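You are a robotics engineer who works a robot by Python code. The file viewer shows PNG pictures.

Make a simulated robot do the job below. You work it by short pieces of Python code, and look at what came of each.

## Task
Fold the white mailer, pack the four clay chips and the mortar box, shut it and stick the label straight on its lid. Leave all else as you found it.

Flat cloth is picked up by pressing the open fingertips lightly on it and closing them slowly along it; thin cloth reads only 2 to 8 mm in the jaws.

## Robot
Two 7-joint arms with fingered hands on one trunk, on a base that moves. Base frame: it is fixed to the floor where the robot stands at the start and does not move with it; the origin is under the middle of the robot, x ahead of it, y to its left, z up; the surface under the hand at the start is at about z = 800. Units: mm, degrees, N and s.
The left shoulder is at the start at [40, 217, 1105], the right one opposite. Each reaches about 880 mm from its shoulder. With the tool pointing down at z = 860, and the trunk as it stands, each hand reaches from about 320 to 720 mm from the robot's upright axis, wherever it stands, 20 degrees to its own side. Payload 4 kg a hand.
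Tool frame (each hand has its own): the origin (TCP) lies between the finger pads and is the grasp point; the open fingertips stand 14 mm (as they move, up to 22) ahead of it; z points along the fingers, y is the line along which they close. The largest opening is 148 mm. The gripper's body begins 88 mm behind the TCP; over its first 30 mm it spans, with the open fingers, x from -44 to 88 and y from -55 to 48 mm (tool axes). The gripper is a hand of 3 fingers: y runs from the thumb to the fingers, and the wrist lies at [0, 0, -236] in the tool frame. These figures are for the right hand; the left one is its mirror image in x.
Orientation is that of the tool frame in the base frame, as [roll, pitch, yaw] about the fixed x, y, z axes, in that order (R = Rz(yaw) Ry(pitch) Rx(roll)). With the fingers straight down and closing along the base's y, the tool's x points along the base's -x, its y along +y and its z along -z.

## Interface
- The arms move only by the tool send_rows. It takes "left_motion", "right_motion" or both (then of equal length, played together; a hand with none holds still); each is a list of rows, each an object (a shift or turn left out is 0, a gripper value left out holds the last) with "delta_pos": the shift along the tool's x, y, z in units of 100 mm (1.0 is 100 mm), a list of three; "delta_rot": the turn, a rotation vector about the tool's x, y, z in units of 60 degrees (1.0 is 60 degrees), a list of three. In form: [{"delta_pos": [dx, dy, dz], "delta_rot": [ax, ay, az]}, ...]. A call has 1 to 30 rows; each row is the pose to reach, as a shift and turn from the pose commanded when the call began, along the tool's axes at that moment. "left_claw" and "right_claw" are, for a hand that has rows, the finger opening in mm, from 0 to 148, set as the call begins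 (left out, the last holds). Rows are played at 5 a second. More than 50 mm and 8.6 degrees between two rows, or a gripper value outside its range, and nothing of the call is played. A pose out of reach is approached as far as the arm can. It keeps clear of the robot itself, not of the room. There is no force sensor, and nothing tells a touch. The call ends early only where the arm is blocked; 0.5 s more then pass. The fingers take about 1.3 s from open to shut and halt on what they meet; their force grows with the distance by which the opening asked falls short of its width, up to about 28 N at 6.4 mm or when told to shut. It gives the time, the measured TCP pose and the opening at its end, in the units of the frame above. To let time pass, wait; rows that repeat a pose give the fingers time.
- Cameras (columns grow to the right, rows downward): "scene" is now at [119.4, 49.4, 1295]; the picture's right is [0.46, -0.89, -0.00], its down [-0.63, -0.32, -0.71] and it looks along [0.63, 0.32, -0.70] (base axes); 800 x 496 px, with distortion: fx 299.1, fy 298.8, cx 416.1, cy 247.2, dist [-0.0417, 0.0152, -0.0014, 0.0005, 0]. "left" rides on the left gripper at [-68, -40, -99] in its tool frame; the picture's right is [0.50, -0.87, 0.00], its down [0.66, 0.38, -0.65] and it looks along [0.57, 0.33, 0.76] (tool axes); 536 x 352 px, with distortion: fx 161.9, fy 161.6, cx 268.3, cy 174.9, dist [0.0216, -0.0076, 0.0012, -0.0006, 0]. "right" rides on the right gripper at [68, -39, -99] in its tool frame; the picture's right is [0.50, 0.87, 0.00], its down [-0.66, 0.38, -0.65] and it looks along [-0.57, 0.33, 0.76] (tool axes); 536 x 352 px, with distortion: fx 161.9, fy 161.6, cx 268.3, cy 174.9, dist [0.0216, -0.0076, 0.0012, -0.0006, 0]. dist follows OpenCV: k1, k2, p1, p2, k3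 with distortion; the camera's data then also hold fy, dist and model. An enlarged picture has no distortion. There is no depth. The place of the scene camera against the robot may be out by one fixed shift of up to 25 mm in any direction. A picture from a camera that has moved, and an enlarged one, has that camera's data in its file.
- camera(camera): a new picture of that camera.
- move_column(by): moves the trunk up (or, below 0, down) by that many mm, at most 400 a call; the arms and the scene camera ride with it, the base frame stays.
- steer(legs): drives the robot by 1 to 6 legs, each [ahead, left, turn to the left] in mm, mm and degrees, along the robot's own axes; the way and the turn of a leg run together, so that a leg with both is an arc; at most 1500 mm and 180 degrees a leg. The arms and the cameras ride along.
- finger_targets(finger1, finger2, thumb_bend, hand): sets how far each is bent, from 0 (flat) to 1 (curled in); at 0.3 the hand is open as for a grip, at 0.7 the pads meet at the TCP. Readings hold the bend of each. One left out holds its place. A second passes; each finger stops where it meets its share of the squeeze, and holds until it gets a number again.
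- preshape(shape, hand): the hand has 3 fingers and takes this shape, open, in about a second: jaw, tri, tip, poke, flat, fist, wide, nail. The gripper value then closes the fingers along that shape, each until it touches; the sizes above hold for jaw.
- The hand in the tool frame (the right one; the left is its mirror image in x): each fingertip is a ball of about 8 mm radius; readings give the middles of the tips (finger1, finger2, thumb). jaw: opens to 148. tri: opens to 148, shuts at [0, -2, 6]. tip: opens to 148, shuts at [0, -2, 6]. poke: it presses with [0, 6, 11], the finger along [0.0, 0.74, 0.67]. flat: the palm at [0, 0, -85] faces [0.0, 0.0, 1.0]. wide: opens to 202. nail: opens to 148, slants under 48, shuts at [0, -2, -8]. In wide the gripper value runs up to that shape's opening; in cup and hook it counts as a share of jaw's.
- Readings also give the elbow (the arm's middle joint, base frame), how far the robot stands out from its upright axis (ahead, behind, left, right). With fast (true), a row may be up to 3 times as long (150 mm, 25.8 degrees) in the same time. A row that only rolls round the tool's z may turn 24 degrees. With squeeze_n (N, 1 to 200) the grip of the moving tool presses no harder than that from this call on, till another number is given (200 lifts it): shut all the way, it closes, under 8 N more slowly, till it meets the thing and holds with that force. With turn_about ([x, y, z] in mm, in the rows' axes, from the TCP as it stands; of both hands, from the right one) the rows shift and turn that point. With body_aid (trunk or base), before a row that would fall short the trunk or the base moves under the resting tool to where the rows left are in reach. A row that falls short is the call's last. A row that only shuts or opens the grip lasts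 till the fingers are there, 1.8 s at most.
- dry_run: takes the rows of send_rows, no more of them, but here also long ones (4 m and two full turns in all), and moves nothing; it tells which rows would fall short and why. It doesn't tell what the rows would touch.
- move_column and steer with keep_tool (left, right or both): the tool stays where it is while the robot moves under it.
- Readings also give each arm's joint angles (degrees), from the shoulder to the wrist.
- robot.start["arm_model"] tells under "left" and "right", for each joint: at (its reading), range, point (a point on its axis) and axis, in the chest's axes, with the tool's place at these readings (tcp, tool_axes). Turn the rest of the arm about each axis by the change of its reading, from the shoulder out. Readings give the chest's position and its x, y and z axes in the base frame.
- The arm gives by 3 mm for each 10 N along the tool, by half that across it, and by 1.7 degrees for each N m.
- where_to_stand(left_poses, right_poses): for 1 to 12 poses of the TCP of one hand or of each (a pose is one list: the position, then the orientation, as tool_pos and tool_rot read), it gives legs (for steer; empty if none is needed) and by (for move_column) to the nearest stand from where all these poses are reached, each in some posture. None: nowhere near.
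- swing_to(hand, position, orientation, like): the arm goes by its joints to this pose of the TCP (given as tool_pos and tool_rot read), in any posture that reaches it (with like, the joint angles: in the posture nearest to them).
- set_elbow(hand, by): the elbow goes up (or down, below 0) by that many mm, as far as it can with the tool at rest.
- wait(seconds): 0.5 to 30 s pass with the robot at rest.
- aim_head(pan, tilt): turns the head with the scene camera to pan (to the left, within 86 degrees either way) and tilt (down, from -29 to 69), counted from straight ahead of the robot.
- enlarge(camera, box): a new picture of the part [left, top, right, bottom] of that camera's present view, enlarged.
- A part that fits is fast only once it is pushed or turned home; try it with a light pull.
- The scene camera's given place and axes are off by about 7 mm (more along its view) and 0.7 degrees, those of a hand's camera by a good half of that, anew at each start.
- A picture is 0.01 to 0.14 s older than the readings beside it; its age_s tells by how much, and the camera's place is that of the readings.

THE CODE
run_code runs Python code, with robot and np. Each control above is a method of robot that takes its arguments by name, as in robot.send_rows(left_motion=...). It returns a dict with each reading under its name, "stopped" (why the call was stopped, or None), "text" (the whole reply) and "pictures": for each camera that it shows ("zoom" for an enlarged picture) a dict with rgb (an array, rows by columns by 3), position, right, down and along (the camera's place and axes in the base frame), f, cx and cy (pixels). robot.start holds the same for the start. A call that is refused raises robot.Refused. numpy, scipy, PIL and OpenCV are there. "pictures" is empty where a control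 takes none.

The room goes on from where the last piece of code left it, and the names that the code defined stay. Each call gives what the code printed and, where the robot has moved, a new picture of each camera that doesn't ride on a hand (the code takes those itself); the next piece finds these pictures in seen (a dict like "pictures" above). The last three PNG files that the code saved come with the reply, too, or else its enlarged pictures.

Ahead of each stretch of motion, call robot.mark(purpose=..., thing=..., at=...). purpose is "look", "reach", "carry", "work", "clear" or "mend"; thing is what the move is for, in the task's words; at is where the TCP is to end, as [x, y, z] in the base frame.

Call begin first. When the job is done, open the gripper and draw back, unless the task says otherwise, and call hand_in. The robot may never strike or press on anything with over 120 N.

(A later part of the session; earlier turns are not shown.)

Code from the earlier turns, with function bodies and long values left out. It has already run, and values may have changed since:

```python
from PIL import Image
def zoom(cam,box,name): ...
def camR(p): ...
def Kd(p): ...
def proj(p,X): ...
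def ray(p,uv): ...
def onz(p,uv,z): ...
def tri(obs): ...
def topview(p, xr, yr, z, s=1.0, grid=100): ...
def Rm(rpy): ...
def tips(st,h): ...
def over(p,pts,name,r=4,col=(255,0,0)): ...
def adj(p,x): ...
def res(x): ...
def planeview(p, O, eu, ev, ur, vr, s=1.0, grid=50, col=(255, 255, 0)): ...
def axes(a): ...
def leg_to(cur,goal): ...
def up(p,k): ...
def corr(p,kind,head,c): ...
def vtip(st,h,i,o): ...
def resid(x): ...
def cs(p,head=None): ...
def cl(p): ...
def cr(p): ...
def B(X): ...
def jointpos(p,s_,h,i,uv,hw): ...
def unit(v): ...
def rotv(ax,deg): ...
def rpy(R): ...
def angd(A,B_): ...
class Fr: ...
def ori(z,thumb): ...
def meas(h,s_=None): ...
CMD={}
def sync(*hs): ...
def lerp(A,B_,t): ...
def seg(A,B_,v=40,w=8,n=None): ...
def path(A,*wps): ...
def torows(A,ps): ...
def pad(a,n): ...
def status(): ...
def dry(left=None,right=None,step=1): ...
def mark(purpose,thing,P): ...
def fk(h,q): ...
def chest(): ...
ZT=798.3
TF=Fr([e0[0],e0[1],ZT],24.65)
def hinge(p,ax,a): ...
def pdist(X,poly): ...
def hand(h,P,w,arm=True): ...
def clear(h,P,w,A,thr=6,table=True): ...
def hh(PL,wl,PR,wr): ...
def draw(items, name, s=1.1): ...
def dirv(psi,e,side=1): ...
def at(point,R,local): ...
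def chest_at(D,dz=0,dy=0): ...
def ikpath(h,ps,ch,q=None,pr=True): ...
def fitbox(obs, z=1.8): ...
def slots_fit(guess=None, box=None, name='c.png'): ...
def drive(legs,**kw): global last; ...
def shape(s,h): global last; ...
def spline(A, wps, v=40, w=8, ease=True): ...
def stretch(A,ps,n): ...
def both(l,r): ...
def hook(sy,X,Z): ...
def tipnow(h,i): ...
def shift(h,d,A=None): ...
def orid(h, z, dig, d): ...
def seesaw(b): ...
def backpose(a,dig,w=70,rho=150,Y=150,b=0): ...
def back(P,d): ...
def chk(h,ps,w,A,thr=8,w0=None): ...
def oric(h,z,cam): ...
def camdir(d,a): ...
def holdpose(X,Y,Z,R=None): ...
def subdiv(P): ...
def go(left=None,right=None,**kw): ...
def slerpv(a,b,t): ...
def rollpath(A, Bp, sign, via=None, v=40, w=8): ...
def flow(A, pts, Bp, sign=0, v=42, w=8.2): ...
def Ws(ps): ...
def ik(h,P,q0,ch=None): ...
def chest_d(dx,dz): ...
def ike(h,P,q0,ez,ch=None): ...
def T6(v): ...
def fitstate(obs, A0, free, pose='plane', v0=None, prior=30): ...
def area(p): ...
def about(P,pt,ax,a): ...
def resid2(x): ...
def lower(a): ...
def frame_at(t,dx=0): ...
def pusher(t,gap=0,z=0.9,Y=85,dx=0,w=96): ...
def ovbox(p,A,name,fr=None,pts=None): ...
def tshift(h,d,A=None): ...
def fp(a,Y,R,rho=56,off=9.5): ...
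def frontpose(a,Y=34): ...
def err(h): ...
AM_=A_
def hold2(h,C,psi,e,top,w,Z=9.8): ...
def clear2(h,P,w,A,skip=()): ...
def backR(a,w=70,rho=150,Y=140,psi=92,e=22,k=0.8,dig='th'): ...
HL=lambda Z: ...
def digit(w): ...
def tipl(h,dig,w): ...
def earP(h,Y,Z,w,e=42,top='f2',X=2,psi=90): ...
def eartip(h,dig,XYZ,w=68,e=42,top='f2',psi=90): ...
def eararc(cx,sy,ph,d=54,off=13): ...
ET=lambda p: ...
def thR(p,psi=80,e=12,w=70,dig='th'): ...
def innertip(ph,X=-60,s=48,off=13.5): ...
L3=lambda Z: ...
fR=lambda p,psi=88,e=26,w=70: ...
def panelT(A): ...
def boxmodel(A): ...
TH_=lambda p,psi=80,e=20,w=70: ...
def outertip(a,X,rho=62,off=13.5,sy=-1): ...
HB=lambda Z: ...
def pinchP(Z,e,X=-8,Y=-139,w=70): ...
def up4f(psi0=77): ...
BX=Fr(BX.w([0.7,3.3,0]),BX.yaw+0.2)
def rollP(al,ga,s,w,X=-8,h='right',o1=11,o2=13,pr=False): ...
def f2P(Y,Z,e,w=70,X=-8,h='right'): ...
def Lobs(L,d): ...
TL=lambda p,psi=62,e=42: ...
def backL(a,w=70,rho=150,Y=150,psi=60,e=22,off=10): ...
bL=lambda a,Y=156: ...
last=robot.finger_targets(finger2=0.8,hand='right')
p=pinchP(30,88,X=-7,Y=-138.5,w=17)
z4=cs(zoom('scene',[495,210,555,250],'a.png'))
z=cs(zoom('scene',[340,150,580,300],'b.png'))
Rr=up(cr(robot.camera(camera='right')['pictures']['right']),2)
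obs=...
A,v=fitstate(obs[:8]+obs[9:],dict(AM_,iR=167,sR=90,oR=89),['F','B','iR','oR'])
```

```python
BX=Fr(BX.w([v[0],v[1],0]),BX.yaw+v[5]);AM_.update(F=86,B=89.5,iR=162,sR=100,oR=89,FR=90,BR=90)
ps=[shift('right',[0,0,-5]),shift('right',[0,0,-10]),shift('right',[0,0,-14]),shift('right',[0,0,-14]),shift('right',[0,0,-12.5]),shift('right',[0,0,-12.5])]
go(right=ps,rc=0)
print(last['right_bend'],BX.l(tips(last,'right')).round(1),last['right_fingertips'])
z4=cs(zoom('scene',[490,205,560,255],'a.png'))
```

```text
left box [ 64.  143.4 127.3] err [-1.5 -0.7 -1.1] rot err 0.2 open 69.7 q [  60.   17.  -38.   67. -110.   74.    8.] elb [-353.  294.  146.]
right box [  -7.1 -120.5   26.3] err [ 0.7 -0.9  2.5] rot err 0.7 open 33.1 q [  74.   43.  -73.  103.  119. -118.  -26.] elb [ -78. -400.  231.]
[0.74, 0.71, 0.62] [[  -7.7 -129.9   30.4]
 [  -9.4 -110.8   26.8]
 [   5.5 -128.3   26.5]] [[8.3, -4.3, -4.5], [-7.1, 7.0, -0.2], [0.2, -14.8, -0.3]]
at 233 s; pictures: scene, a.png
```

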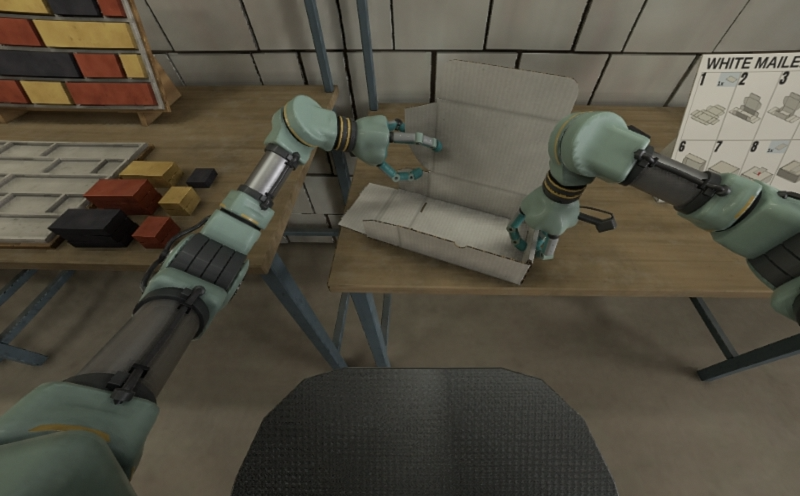

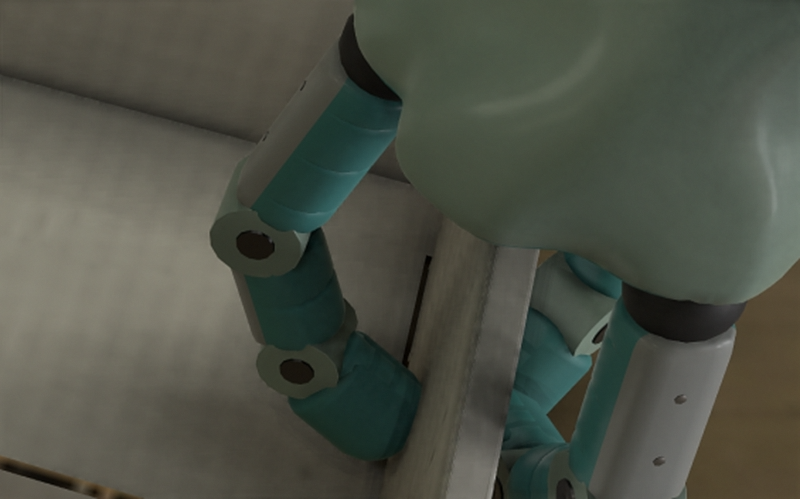

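```python
z=cs(zoom('scene',[330,150,580,300],'b.png'))
z4=cs(zoom('scene',[495,235,555,290],'a.png'))
Lw=cl(zoom('left',[90,90,260,225],'c.png'))
```

```text
at 233 s; pictures: b.png, a.png, c.png
```

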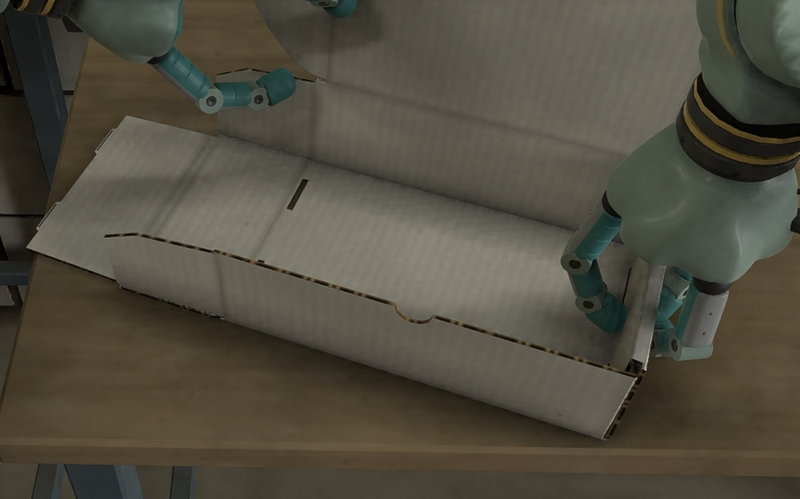

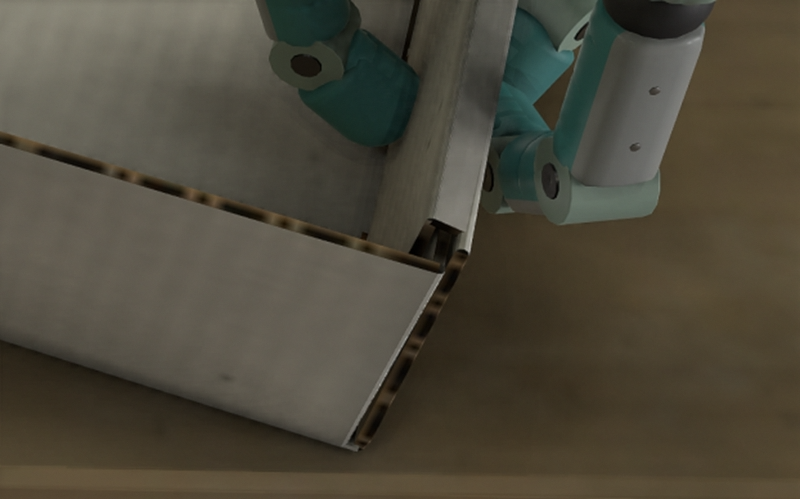

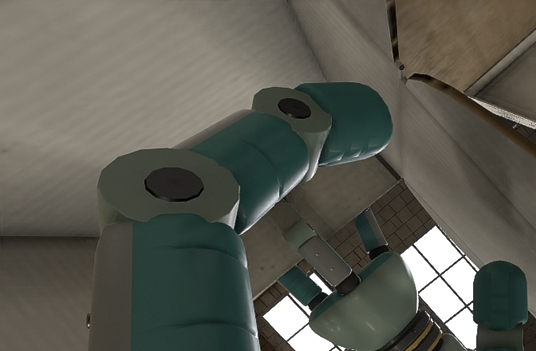

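```python
obs=[(z,(27,248),'iL',(-75.3,276.3)),(z,(126,115),'iL',(75.3,276.3)),(z,(297,194),'base',(43.3,119.6)),(z,(635,377),'F',(-154.3,-122.5,.9)),(z,(415,311),'F',(-154.3,0,.9)),(z,(606,438),'oR',(-83,-125.7,.9)),(z,(645,371),'oR',(-83,-199,.9)),(z,(327,80),'B',(154.3,115)),(z,(106,236),'FL',(-137,200,.9)),(z4,(431,221),'iR',(-78.5,-205.3,0)),(z4,(378,180),'iR',(-18,-276.3,0))]
A,v=fitstate(obs[:-1],dict(AM_,iR=180,sR=90,oR=89),['F','B','oR','sR'])
ovbox(z,A,'b.png');ovbox(z4,A,'a.png')
BX=Fr(BX.w([v[0],v[1],0]),BX.yaw+v[5]);AM_.update(F=A['F'],B=A['B'],iR=180,sR=90,oR=90)
print(TF.l(BX.w([0,0,0])),BX.yaw-TF.yaw);status()
print(clear('left',BX.L(meas('left')),70,AM_,15))
print('start in TF',TF.l([0,0,ZT]))
```

```text
res mm [0.7 1.  0.1 0.5 0.5 1.2 1.3 0.2 1.5 0.2]
pose [-6.6  4.   0.   0.   0.   3. ] {'F': 83.4, 'B': 85.0, 'oR': 89.6, 'sR': 98.6}
[131.26  13.4    0.  ] -20.415730842228847
left box [ 77.8 135.5 127.3] err [-1.5 -0.6 -1.1] rot err 0.2 open 69.7 q [  60.   17.  -38.   67. -110.   74.    8.] elb [-331.  308.  146.]
right box [  -7.  -124.2   26.3] err [ 0.7 -0.9  2.5] rot err 0.7 open 33.1 q [  74.   43.  -73.  103.  119. -118.  -26.] elb [ -93. -400.  231.]
{'dL': ('thm', 7.7)}
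start in TF [-291.77 -407.85    0.  ]
at 233 s; pictures: b.png, a.png
```

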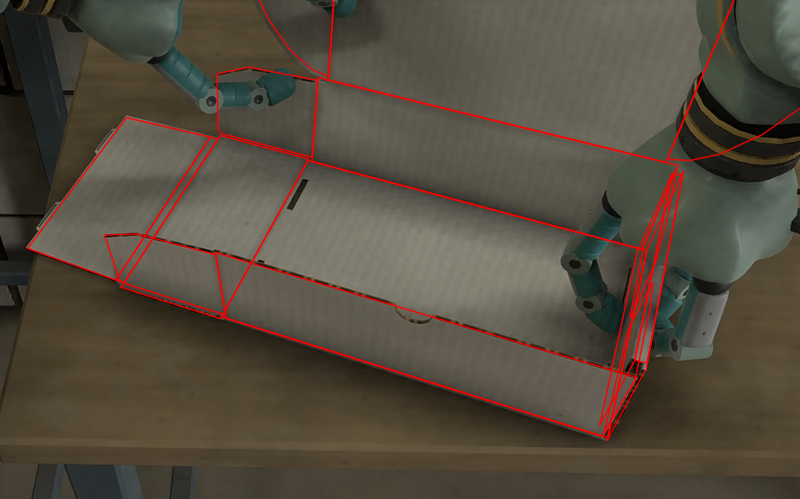

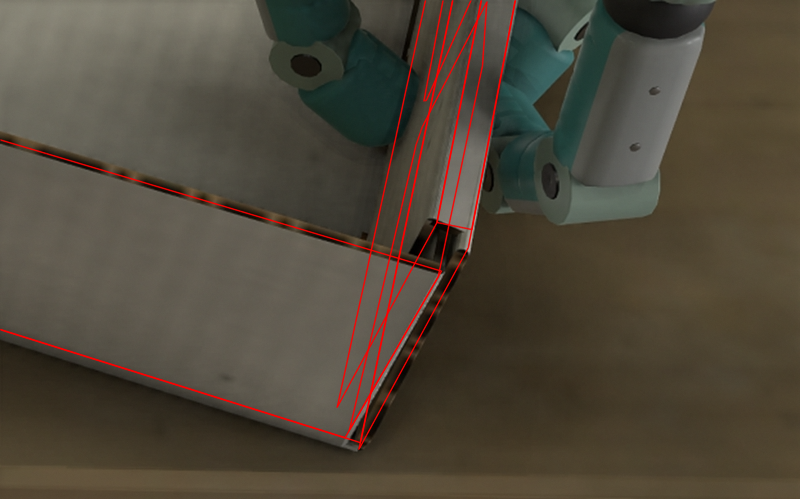

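```python
BX2=Fr(TF.w([88,-200,0]),TF.yaw+10)
def boxat(t): return Fr(BX.w([0,0,0])*(1-t)+BX2.w([0,0,0])*t,BX.yaw*(1-t)+BX2.yaw*t)
G=BX.L(shift('right',[0.7,-0.9,4.5]));ts=(1-np.cos(np.linspace(0,np.pi,11)[1:]))/2
rp=[boxat(t).W(G) for t in ts]
l0=[shift('left',[0,35,4]),shift('left',[-8,72,10])]
ETL=lambda p,dig='th':eartip('left',dig,p)
Lpre=BX2.W(ETL([114,240,80]))
lp=[lerp(l0[-1],Lpre,t) for t in ts]
BXs=BX;o=[]
for t,P in zip(ts,lp):
    c=clear('left',boxat(t).L(P),70,AM_,30,False);o.append(min([x[1] for x in c.values()]+[30]))
print(o)
print('max step',max(np.linalg.norm(a[0]-b[0]) for a,b in zip(rp,rp[1:])),max(np.linalg.norm(a[0]-b[0]) for a,b in zip(lp,lp[1:])))
dry(l0+lp,[CMD['right']]*2+rp)
for t in (0.5,1):
    pts=np.vstack([boxat(t).w(p) for p in boxmodel(AM_).values()]);Q=TF.l(pts);print(Q.min(0).round(),Q.max(0).round())
```

```text
[24.1, 23.9, 23.4, 22.1, 19.8, 17.3, 16.1, 16.0, 16.2, 16.5]
max step 35.038046701124664 32.18825828855574
every row is in reach
left fingertips at the last pose, as now bent (base frame): [[155.0, 568.0, 877.0], [209.0, 554.0, 925.0], [216.0, 611.0, 877.0]]
right fingertips at the last pose, as now bent (base frame): [[329.0, 233.0, 830.0], [317.0, 249.0, 825.0], [340.0, 241.0, 826.0]]
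[   9. -281.    1.] [220. 189. 303.]
[ -34. -361.    1.] [212.  85. 303.]
at 233 s; pictures: scene
```

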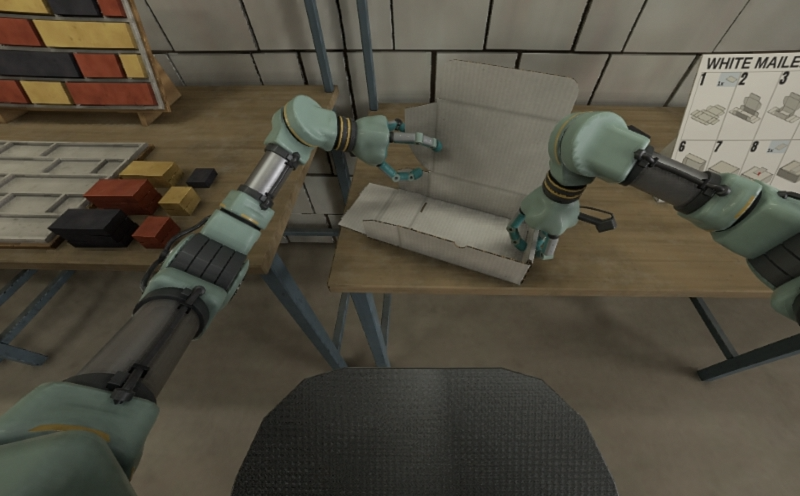

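```python
Lpre=BX2.W(ETL([110,265,95]));lp=[lerp(l0[-1],Lpre,t) for t in ts]
mark('clear','white mailer: let go of the back wall',l0[-1])
go(left=l0,show=False)
mark('carry','white mailer: slide it so that the left flap overhangs the table edge',rp[-1])
go(left=lp,right=rp)
BX=BX2;status()
S=cs(robot.camera(camera='scene')['pictures']['scene']);ovbox(up(S,1.5),AM_,'c.png')
```

```text
left box [-31.4  42.1 113.6] err [ 0.6 -0.3 -1. ] rot err 0.4 open 69.9 q [  59.   19.  -47.   97. -130.   91.   73.] elb [-339.  315.  140.]
right box [  90.1 -325.6   30.3] err [-0.7  0.1  2. ] rot err 0.2 open 25.3 q [  65.   57.  -56.   82.  119. -123.  -93.] elb [-138. -492.  227.]
left box [ 73.9 254.9 113.6] err [ 0.3 -0.6 -1. ] rot err 0.4 open 69.9 q [  59.   19.  -47.   97. -130.   91.   73.] elb [-53. 646. 140.]
right box [  -7.5 -123.8   30.3] err [-0.5  0.4  2. ] rot err 0.2 open 25.3 q [  65.   57.  -56.   82.  119. -123.  -93.] elb [-289. -151.  227.]
at 237 s; pictures: scene, c.png
```

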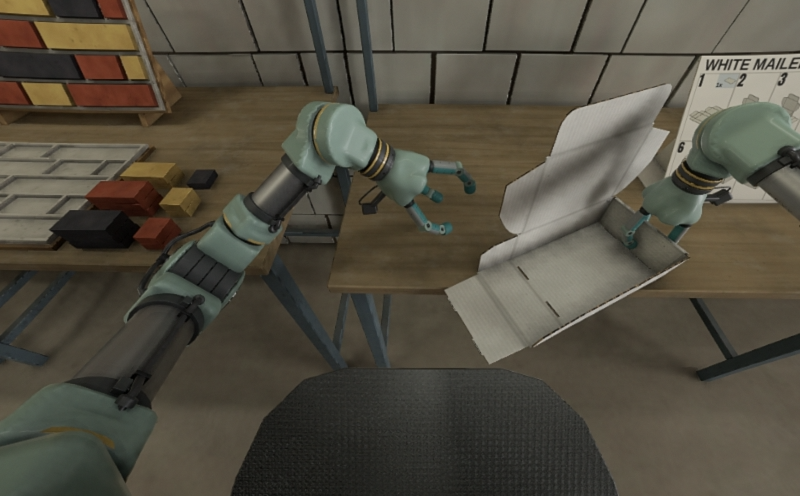

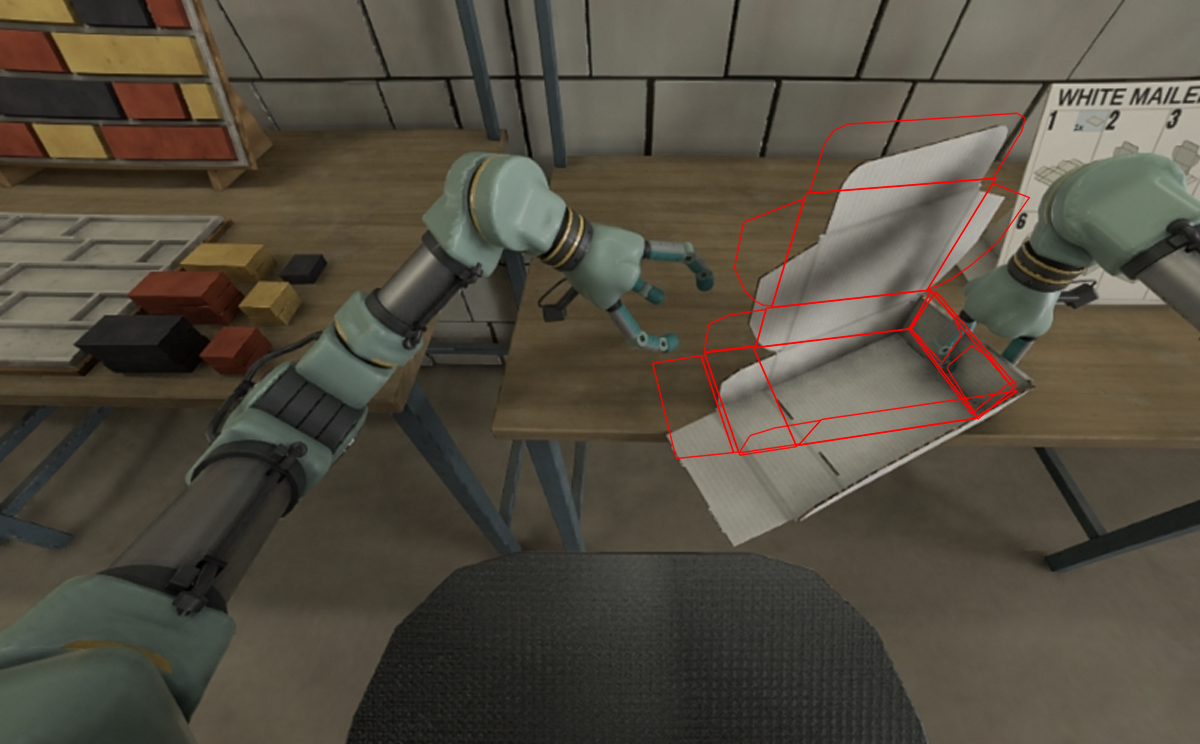

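```python
z=cs(zoom('scene',[430,150,720,375],'b.png'))
print(last['right_bend'],last['right_fingertips'],BX.l(tips(last,'right')).round(1))
Rr=up(cr(robot.camera(camera='right')['pictures']['right']),2);Image.fromarray(Rr['rgb']).save('a.png')
```

```text
[0.74, 0.71, 0.64] [[7.9, -6.2, -4.4], [-3.8, 9.4, 1.5], [-0.5, -13.1, 1.4]] [[  -6.8 -134.    34.3]
 [ -13.1 -115.3   29.1]
 [   3.7 -130.7   28.7]]
at 237 s; pictures: b.png, a.png
```

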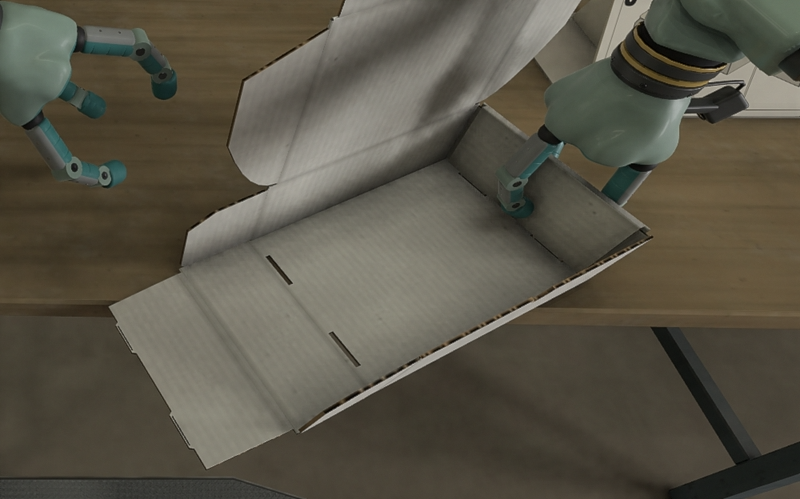

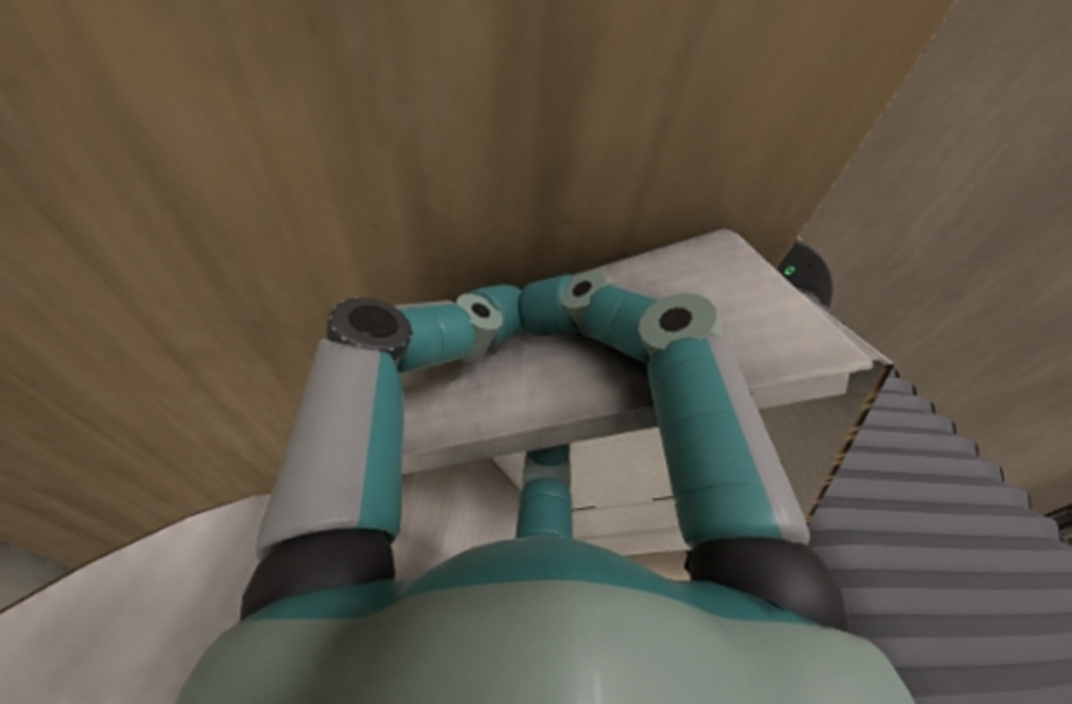

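```python
obs=[(z,(207,469),'iL',(-75.3,276.3)),(z,(109,307),'iL',(75.3,276.3)),(z,(279,270),'base',(43.3,119.6)),(z,(345,349),'base',(-43.3,119.6)),(z,(450,160),'base',(80.4,-118.5)),(z,(651,237),'F',(-154.3,-122.5,.9)),(z,(273,185),'B',(154.3,115)),(z,(182,272),'oL',(83,199)),(z,(476,105),'B',(154.3,-115))]
A,v=fitstate(obs,AM_,['F','B'],pose='full',v0=[-35,-10,0,0,0,17])
A,v=fitstate(obs,AM_,['F','B'],v0=[-35,-10,0,0,0,17])
ovbox(z,A,'b.png')
BX=Fr(BX2.w([v[0],v[1],0]),BX2.yaw+v[5]);print(TF.l(BX.w([0,0,0])),BX.yaw-TF.yaw)
G=BX.L(CMD['right']);ts=(1-np.cos(np.linspace(0,np.pi,8)[1:]))/2
rp=[boxat(t).W(G) for t in ts];print(G[0],np.linalg.norm(rp[-1][0]-CMD['right'][0]))
dry(right=rp);
```

```text
res mm [1.9 1.8 1.8 2.5 1.2 0.8 1.5 2.5 0.5]
pose [-38.3  -8.5  -2.   -1.3  -0.6  15.7] {'F': 88.2, 'B': 83.6}
res mm [0.5 1.  1.3 1.5 5.2 0.9 3.1 3.4 2.3]
pose [-39.3  -6.5   0.    0.    0.   16. ] {'F': 87.3, 'B': 84.9}
[  50.41 -213.27    0.  ] 26.01393090789717
[  -1.37 -122.04   28.28] 6.010475191335961
every row is in reach
right fingertips at the last pose, as now bent (base frame): [[332.0, 237.0, 830.0], [321.0, 252.0, 825.0], [341.0, 243.0, 825.0]]
at 237 s; pictures: scene, b.png
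```

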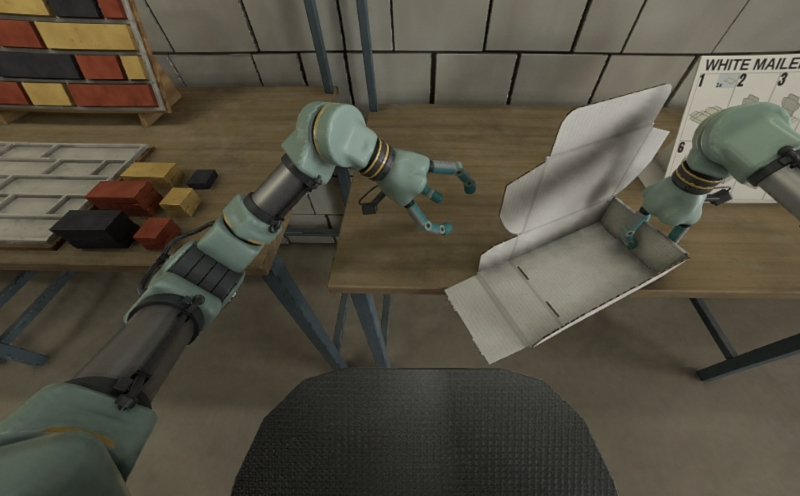

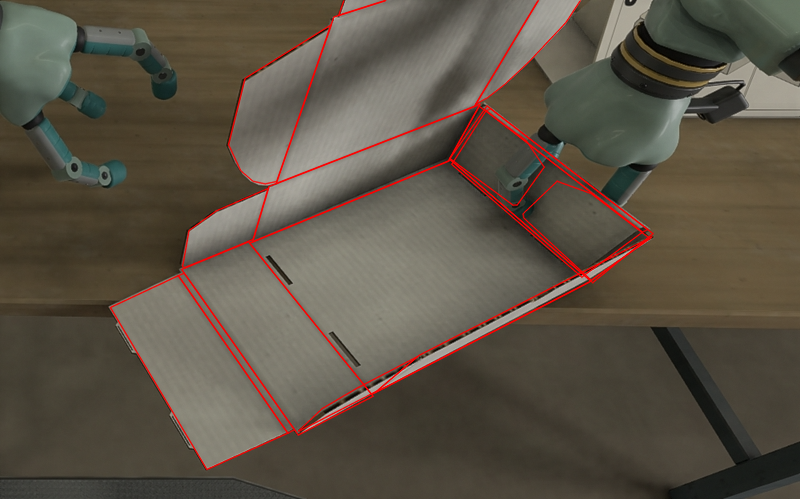

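```python
mark('mend','white mailer: turn it back onto the table',rp[-1])
go(right=rp)
BX=BX2
z=cs(zoom('scene',[420,130,720,340],'b.png'));ovbox(z,AM_,'c.png');print(last['right_fingertips'])
```

```text
left box [181.  219.7 113.6] err [ 0.1 -0.9 -1. ] rot err 0.2 open 69.9 q [  59.   19.  -47.   97. -130.   91.   73.] elb [167. 631. 140.]
right box [   4.8 -122.6   29.1] err [ 0.2 -1.1  0.8] rot err 0.9 open 25.3 q [  66.   57.  -58.   81.  119. -121.  -79.] elb [-273.  -71.  233.]
[[7.9, -6.2, -4.4], [-3.8, 9.4, 1.5], [0.0, -11.3, -0.3]]
at 238 s; pictures: scene, b.png, c.png
```

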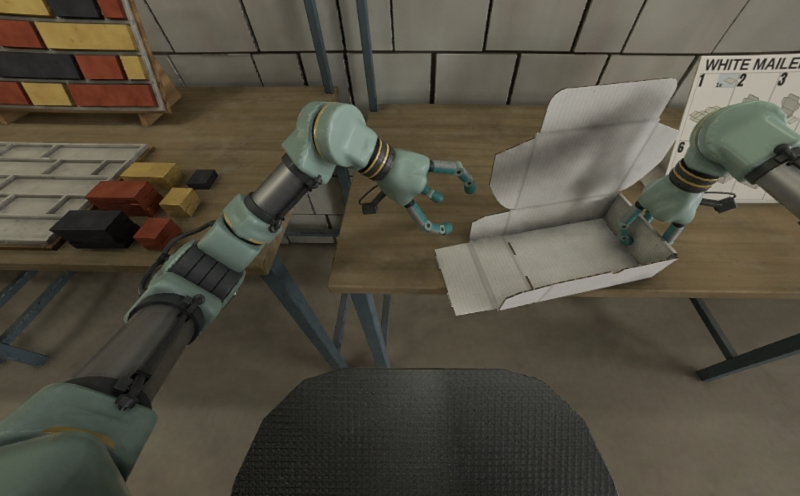

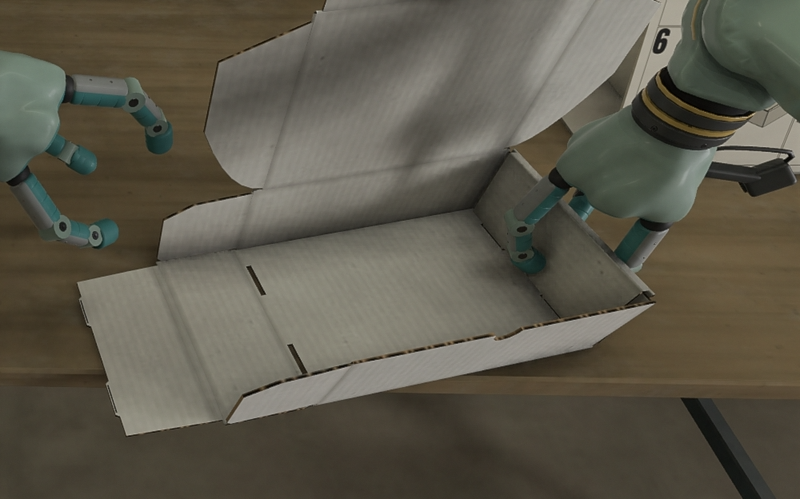

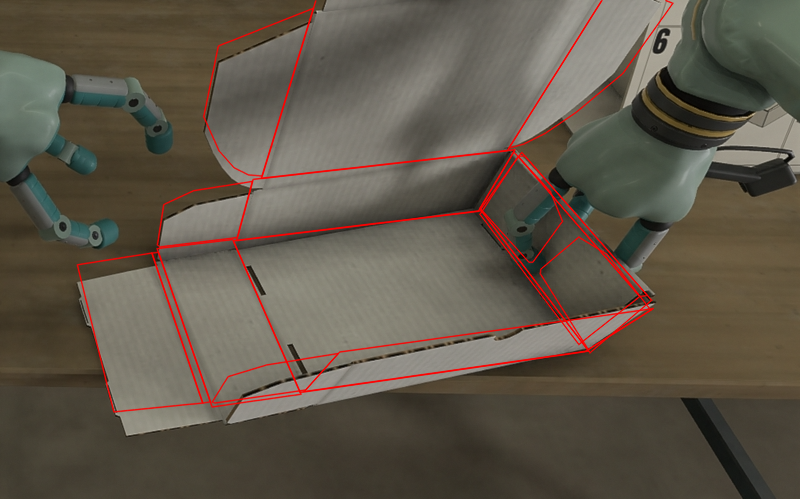

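```python
obs=[(z,(126,435),'iL',(-75.3,276.3)),(z,(78,282),'iL',(75.3,276.3)),(z,(256,280),'base',(43.3,119.6)),(z,(474,208),'base',(80.4,-118.5)),(z,(654,303),'F',(-154.3,-122.5,.9)),(z,(262,189),'B',(154.3,115)),(z,(157,265),'oL',(83,199)),(z,(506,149),'B',(154.3,-115)),(z,(594,346),'oR',(-83,-125.7,0)),(z,(242,397),'FL',(-137,200,.9))]
A,v=fitstate(obs,AM_,['F','B'],pose='full')
A,v=fitstate(obs,AM_,['F','B'])
BX=Fr(BX2.w([v[0],v[1],0]),BX2.yaw+v[5]);print(TF.l(BX.w([0,0,0])),BX.yaw-TF.yaw);AM_.update(F=A['F'],B=A['B'])
P0=BX.L(CMD['right']);print(P0[0],BX.l(tips(last,'right')).round(1))
TP=lambda Z,Y=-122.3,w=83,X=-2:hold2('right',(X,Y),90,89.9,'f2',w,Z)
print(angd(P0[1],TP(0)[1]))
o1=(P0[0]+[0,0,-2],lerp(P0,TP(0),0.35)[1]);o2=(P0[0]+[0,2,6],lerp(P0,TP(0),0.7)[1])
rp=Ws([o1,o2])+spline(BX.W(o2),Ws([TP(55,-145),TP(98,-140),TP(100,-122.3)]),v=28)
chk('right',rp[2:],83,AM_,thr=12)
r=dry(right=rp)
if 'every row' in r['text']:
    mark('reach','white mailer: top of the right wall',rp[-1])
    go(right=rp,rc=83)
    z=cs(zoom('scene',[420,130,720,340],'b.png'));ovbox(z,AM_,'c.png')
    Rr=up(cr(robot.camera(camera='right')['pictures']['right']),2);ovbox(Rr,AM_,'a.png')
```

```text
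res mm [0.5 0.8 0.3 2.2 1.  1.1 3.6 0.8 1.9 1.6]
pose [-3.5 -1.8 -0.6 -1.  -1.3  3.2] {'F': 85.4, 'B': 86.1}
res mm [1.1 0.3 0.1 5.7 2.3 0.4 3.3 4.6 1.6 2.5]
pose [-4.2 -0.8  0.   0.   0.   3.5] {'F': 83.9, 'B': 86.3}
[  84.06 -201.54    0.  ] 13.504293467142908
[  -4.64 -121.15   28.28] [[  -6.8 -132.    33.1]
 [  -6.8 -112.3   27.9]
 [   2.6 -131.2   29.2]]
23.779665123845536
right 4 rows {'oR': ('f1T', 9.5, 0), 'sR': ('f1T', 9.7, 1)}
every row is in reach
right fingertips at the last pose, as now bent (base frame): [[322.0, 259.0, 908.0], [306.0, 269.0, 903.0], [327.0, 268.0, 904.0]]
left box [ 93.8 250.7 113.6] err [ 0.5 -0.3 -1. ] rot err 0.2 open 69.9 q [  59.   19.  -46.   97. -130.   91.   73.] elb [ -6. 648. 140.]
right box [ -1.1 -98.7 106.3] err [ 0.9 -1.1  0.3] rot err 0.6 open 82.5 q [  78.   56.  -62.   86.  132. -136.  -86.] elb [-273. -131.  268.]
at 240 s; pictures: scene, b.png, c.png, a.png
```

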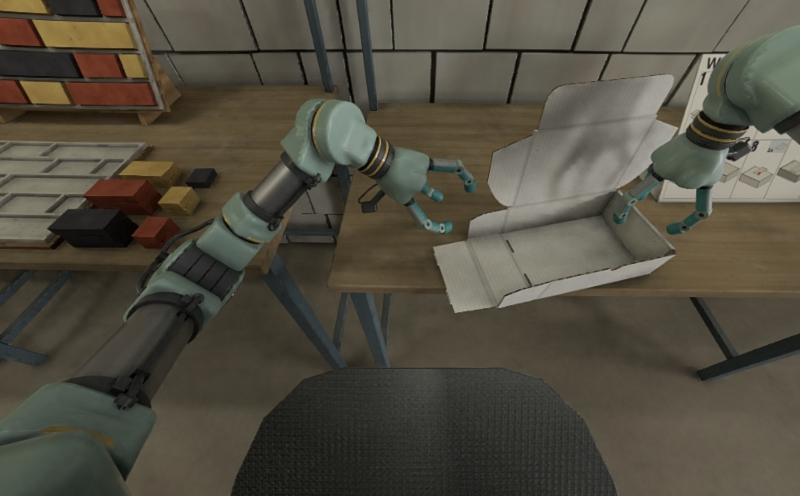

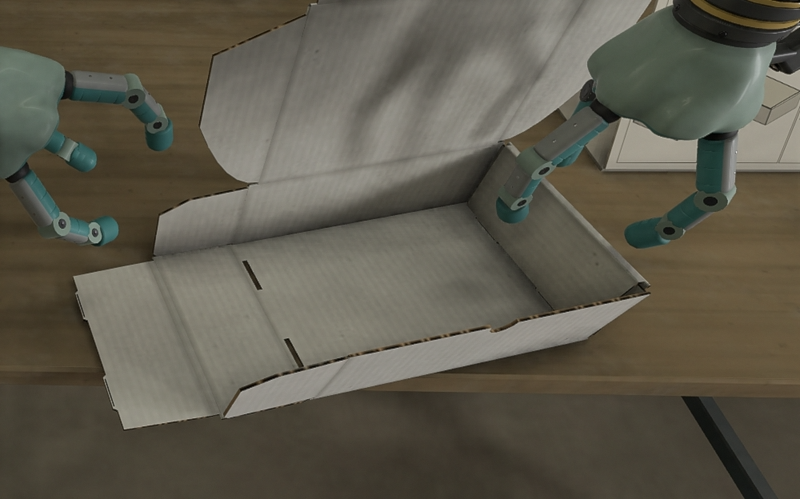

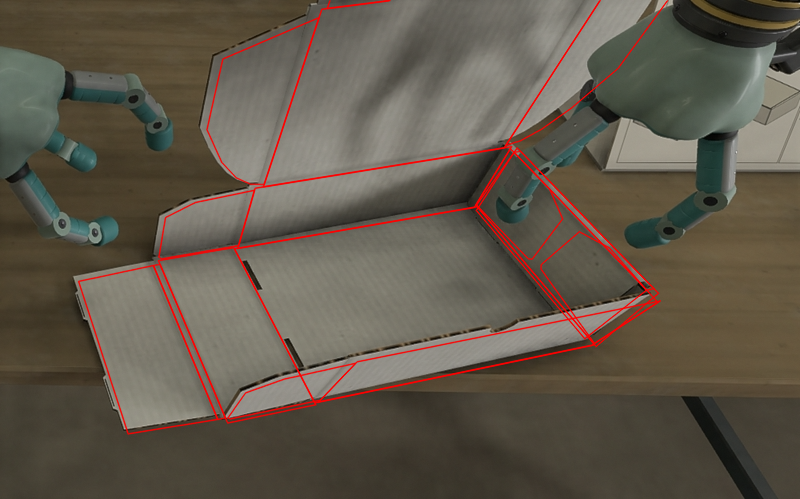

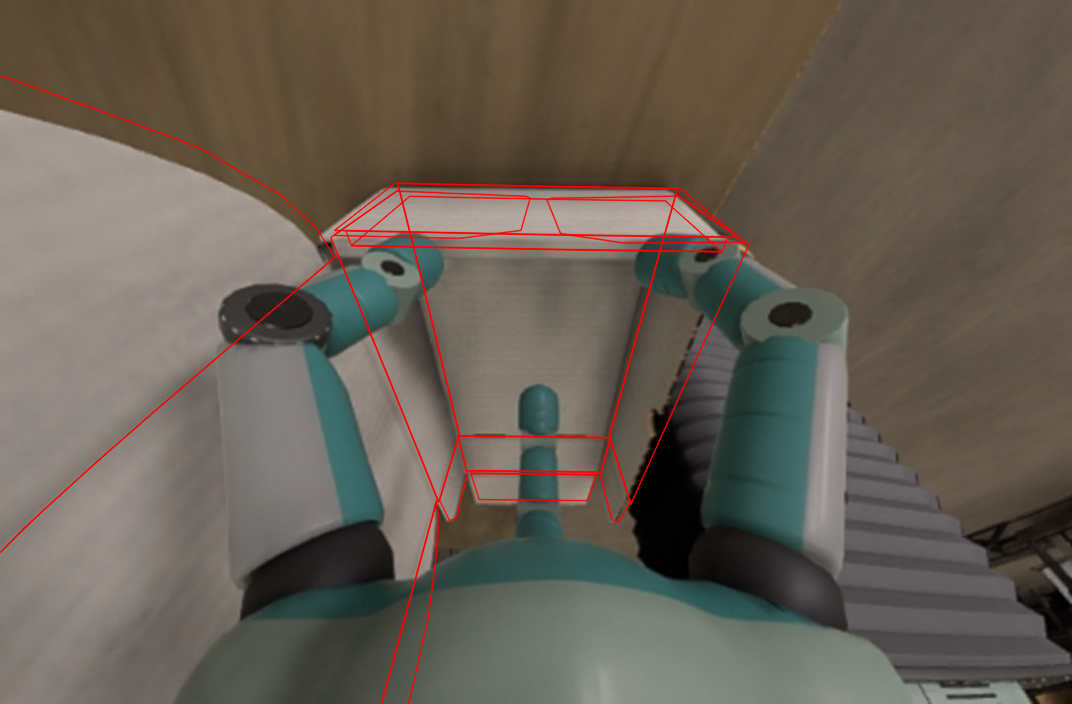

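```python
z4=cs(zoom('scene',[585,185,680,265],'a.png'))
obs=[(z,(124,429),'iL',(-75.3,276.3)),(z,(74,276),'iL',(75.3,276.3)),(z,(252,275),'base',(43.3,119.6)),(z,(649,292),'F',(-154.3,-122.5,.9)),(z,(258,183),'B',(154.3,115)),(z,(153,261),'oL',(83,199)),(z,(502,143),'B',(154.3,-115)),(z,(588,339),'oR',(-83,-125.7,0)),(z,(241,389),'FL',(-137,200,.9)),
(Rr,(394,186),'oR',(83,-125.7,0)),(Rr,(676,191),'oR',(-83,-125.7,0)),(Rr,(747,255),'oR',(-83,-199,0)),(Rr,(321,241),'oR',(83,-199,0))]
A,v=fitstate(obs,AM_,['F','B','oR'],pose='full')
ovbox(z4,A,'b.png');ovbox(Rr,A,'c.png')
```

```text
res mm [1.3 1.6 1.  3.  0.9 4.3 0.9 5.7 3.5 5.3 1.6 8.9 2. ]
pose [ 3.6  2.7  2.2 -0.6 -0.4 -0. ] {'F': 86.7, 'B': 86.3, 'oR': 90.5}
at 240 s; pictures: a.png, b.png, c.png
```

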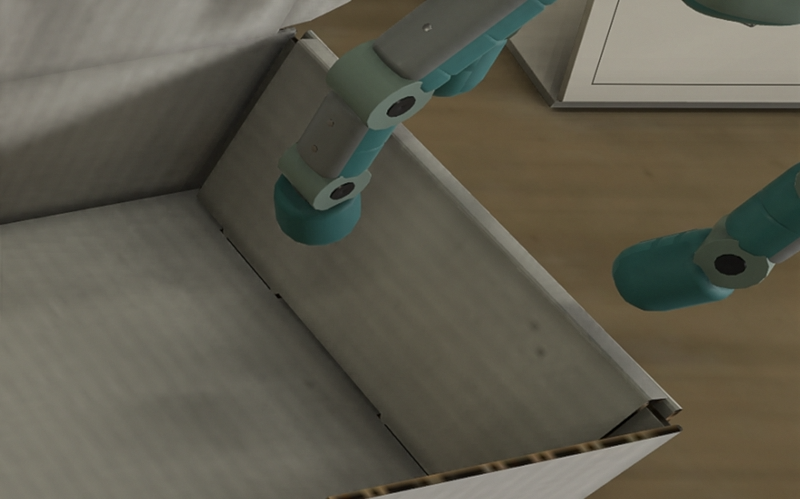

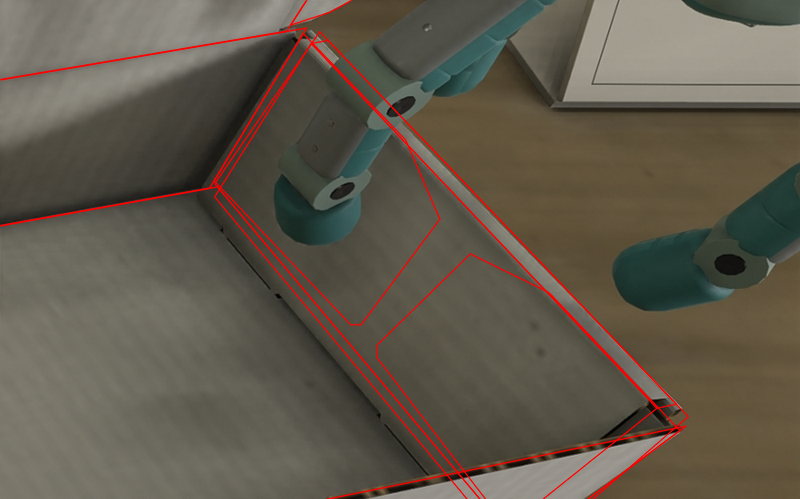

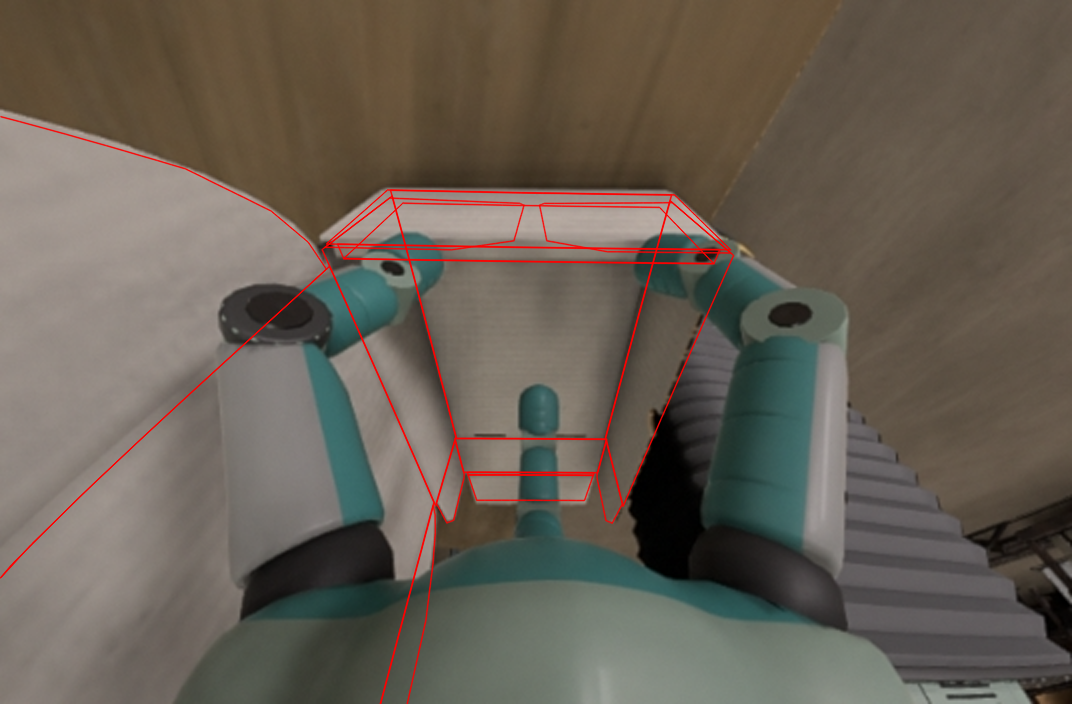

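```python
BX=Fr(BX.w([3,2.5,0]),BX.yaw);AM_.update(F=86,B=86,oR=90)
ps=Ws([TP(90,-121.8),TP(85,-121.8),TP(81.5,-121.8),TP(81.5,-121.8)])
mark('work','white mailer: press the right wall home',ps[-1])
go(right=ps)
print(BX.l(tips(last,'right')).round(1))
z4=cs(zoom('scene',[585,185,680,265],'a.png'))
```

```text
left box [ 90.  247.6 114.7] err [-0.3 -0.9  0.1] rot err 0.2 open 69.9 q [  59.   19.  -47.   97. -130.   91.   73.] elb [-10. 648. 140.]
right box [ -1.4 -97.4  93.4] err [ 0.6 -0.4  5.9] rot err 0.7 open 82.4 q [  76.   55.  -61.   85.  130. -134.  -86.] elb [-274. -133.  261.]
[[ -44.4 -123.    88.6]
 [  -2.1  -47.6   86.9]
 [  40.6 -121.8   87. ]]
at 242 s; pictures: scene, a.png
```

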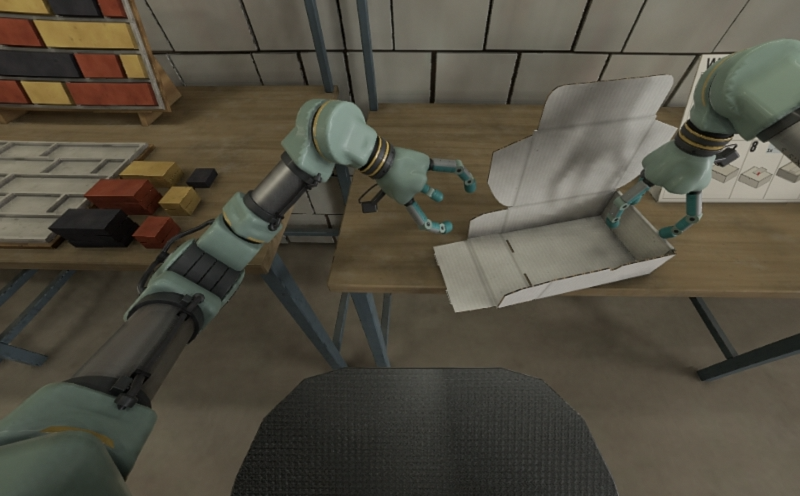

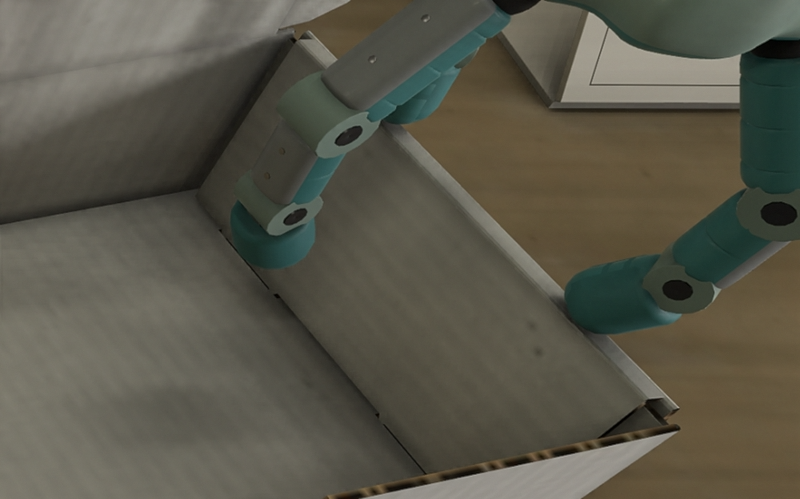

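```python
RH=lambda Z:TP(Z,-74,X=-6)
ps=spline(CMD['right'],Ws([TP(98,-121),TP(100,-95,X=-4),RH(80),RH(24)]),v=30)
chk('right',ps[2:],83,AM_,thr=12)
mark('reach','white mailer: hold the base',BX.W(RH(7)))
go(right=ps,show=False)
drive([[0,-331,0]],keep_tool='both');status()
z=cs(zoom('scene',[250,110,570,340],'b.png'));ovbox(z,AM_,'c.png')
Lw=up(cl(robot.camera(camera='left')['pictures']['left']),2);ovbox(Lw,AM_,'a.png')
```

```text
right 3 rows {'F': ('f1p', 11.8, 2)}
t 250.6 robot [-415.6 -221.2    0. ] 1.15
left box [ 91.  254.7 114.1] err [ 0.7  6.2 -0.5] rot err 0.3 open 69.9 q [  55.   54.  -37.   84. -104.  103.   29.] elb [-152.  534.  192.]
right box [ -3.8 -45.6  30. ] err [ 2.2  3.7 -0. ] rot err 0.5 open 83.4 q [  76.   16.  -76.   90.  120. -124.  -48.] elb [-175. -269.  229.]
at 251 s; pictures: scene, b.png, c.png, a.png
```

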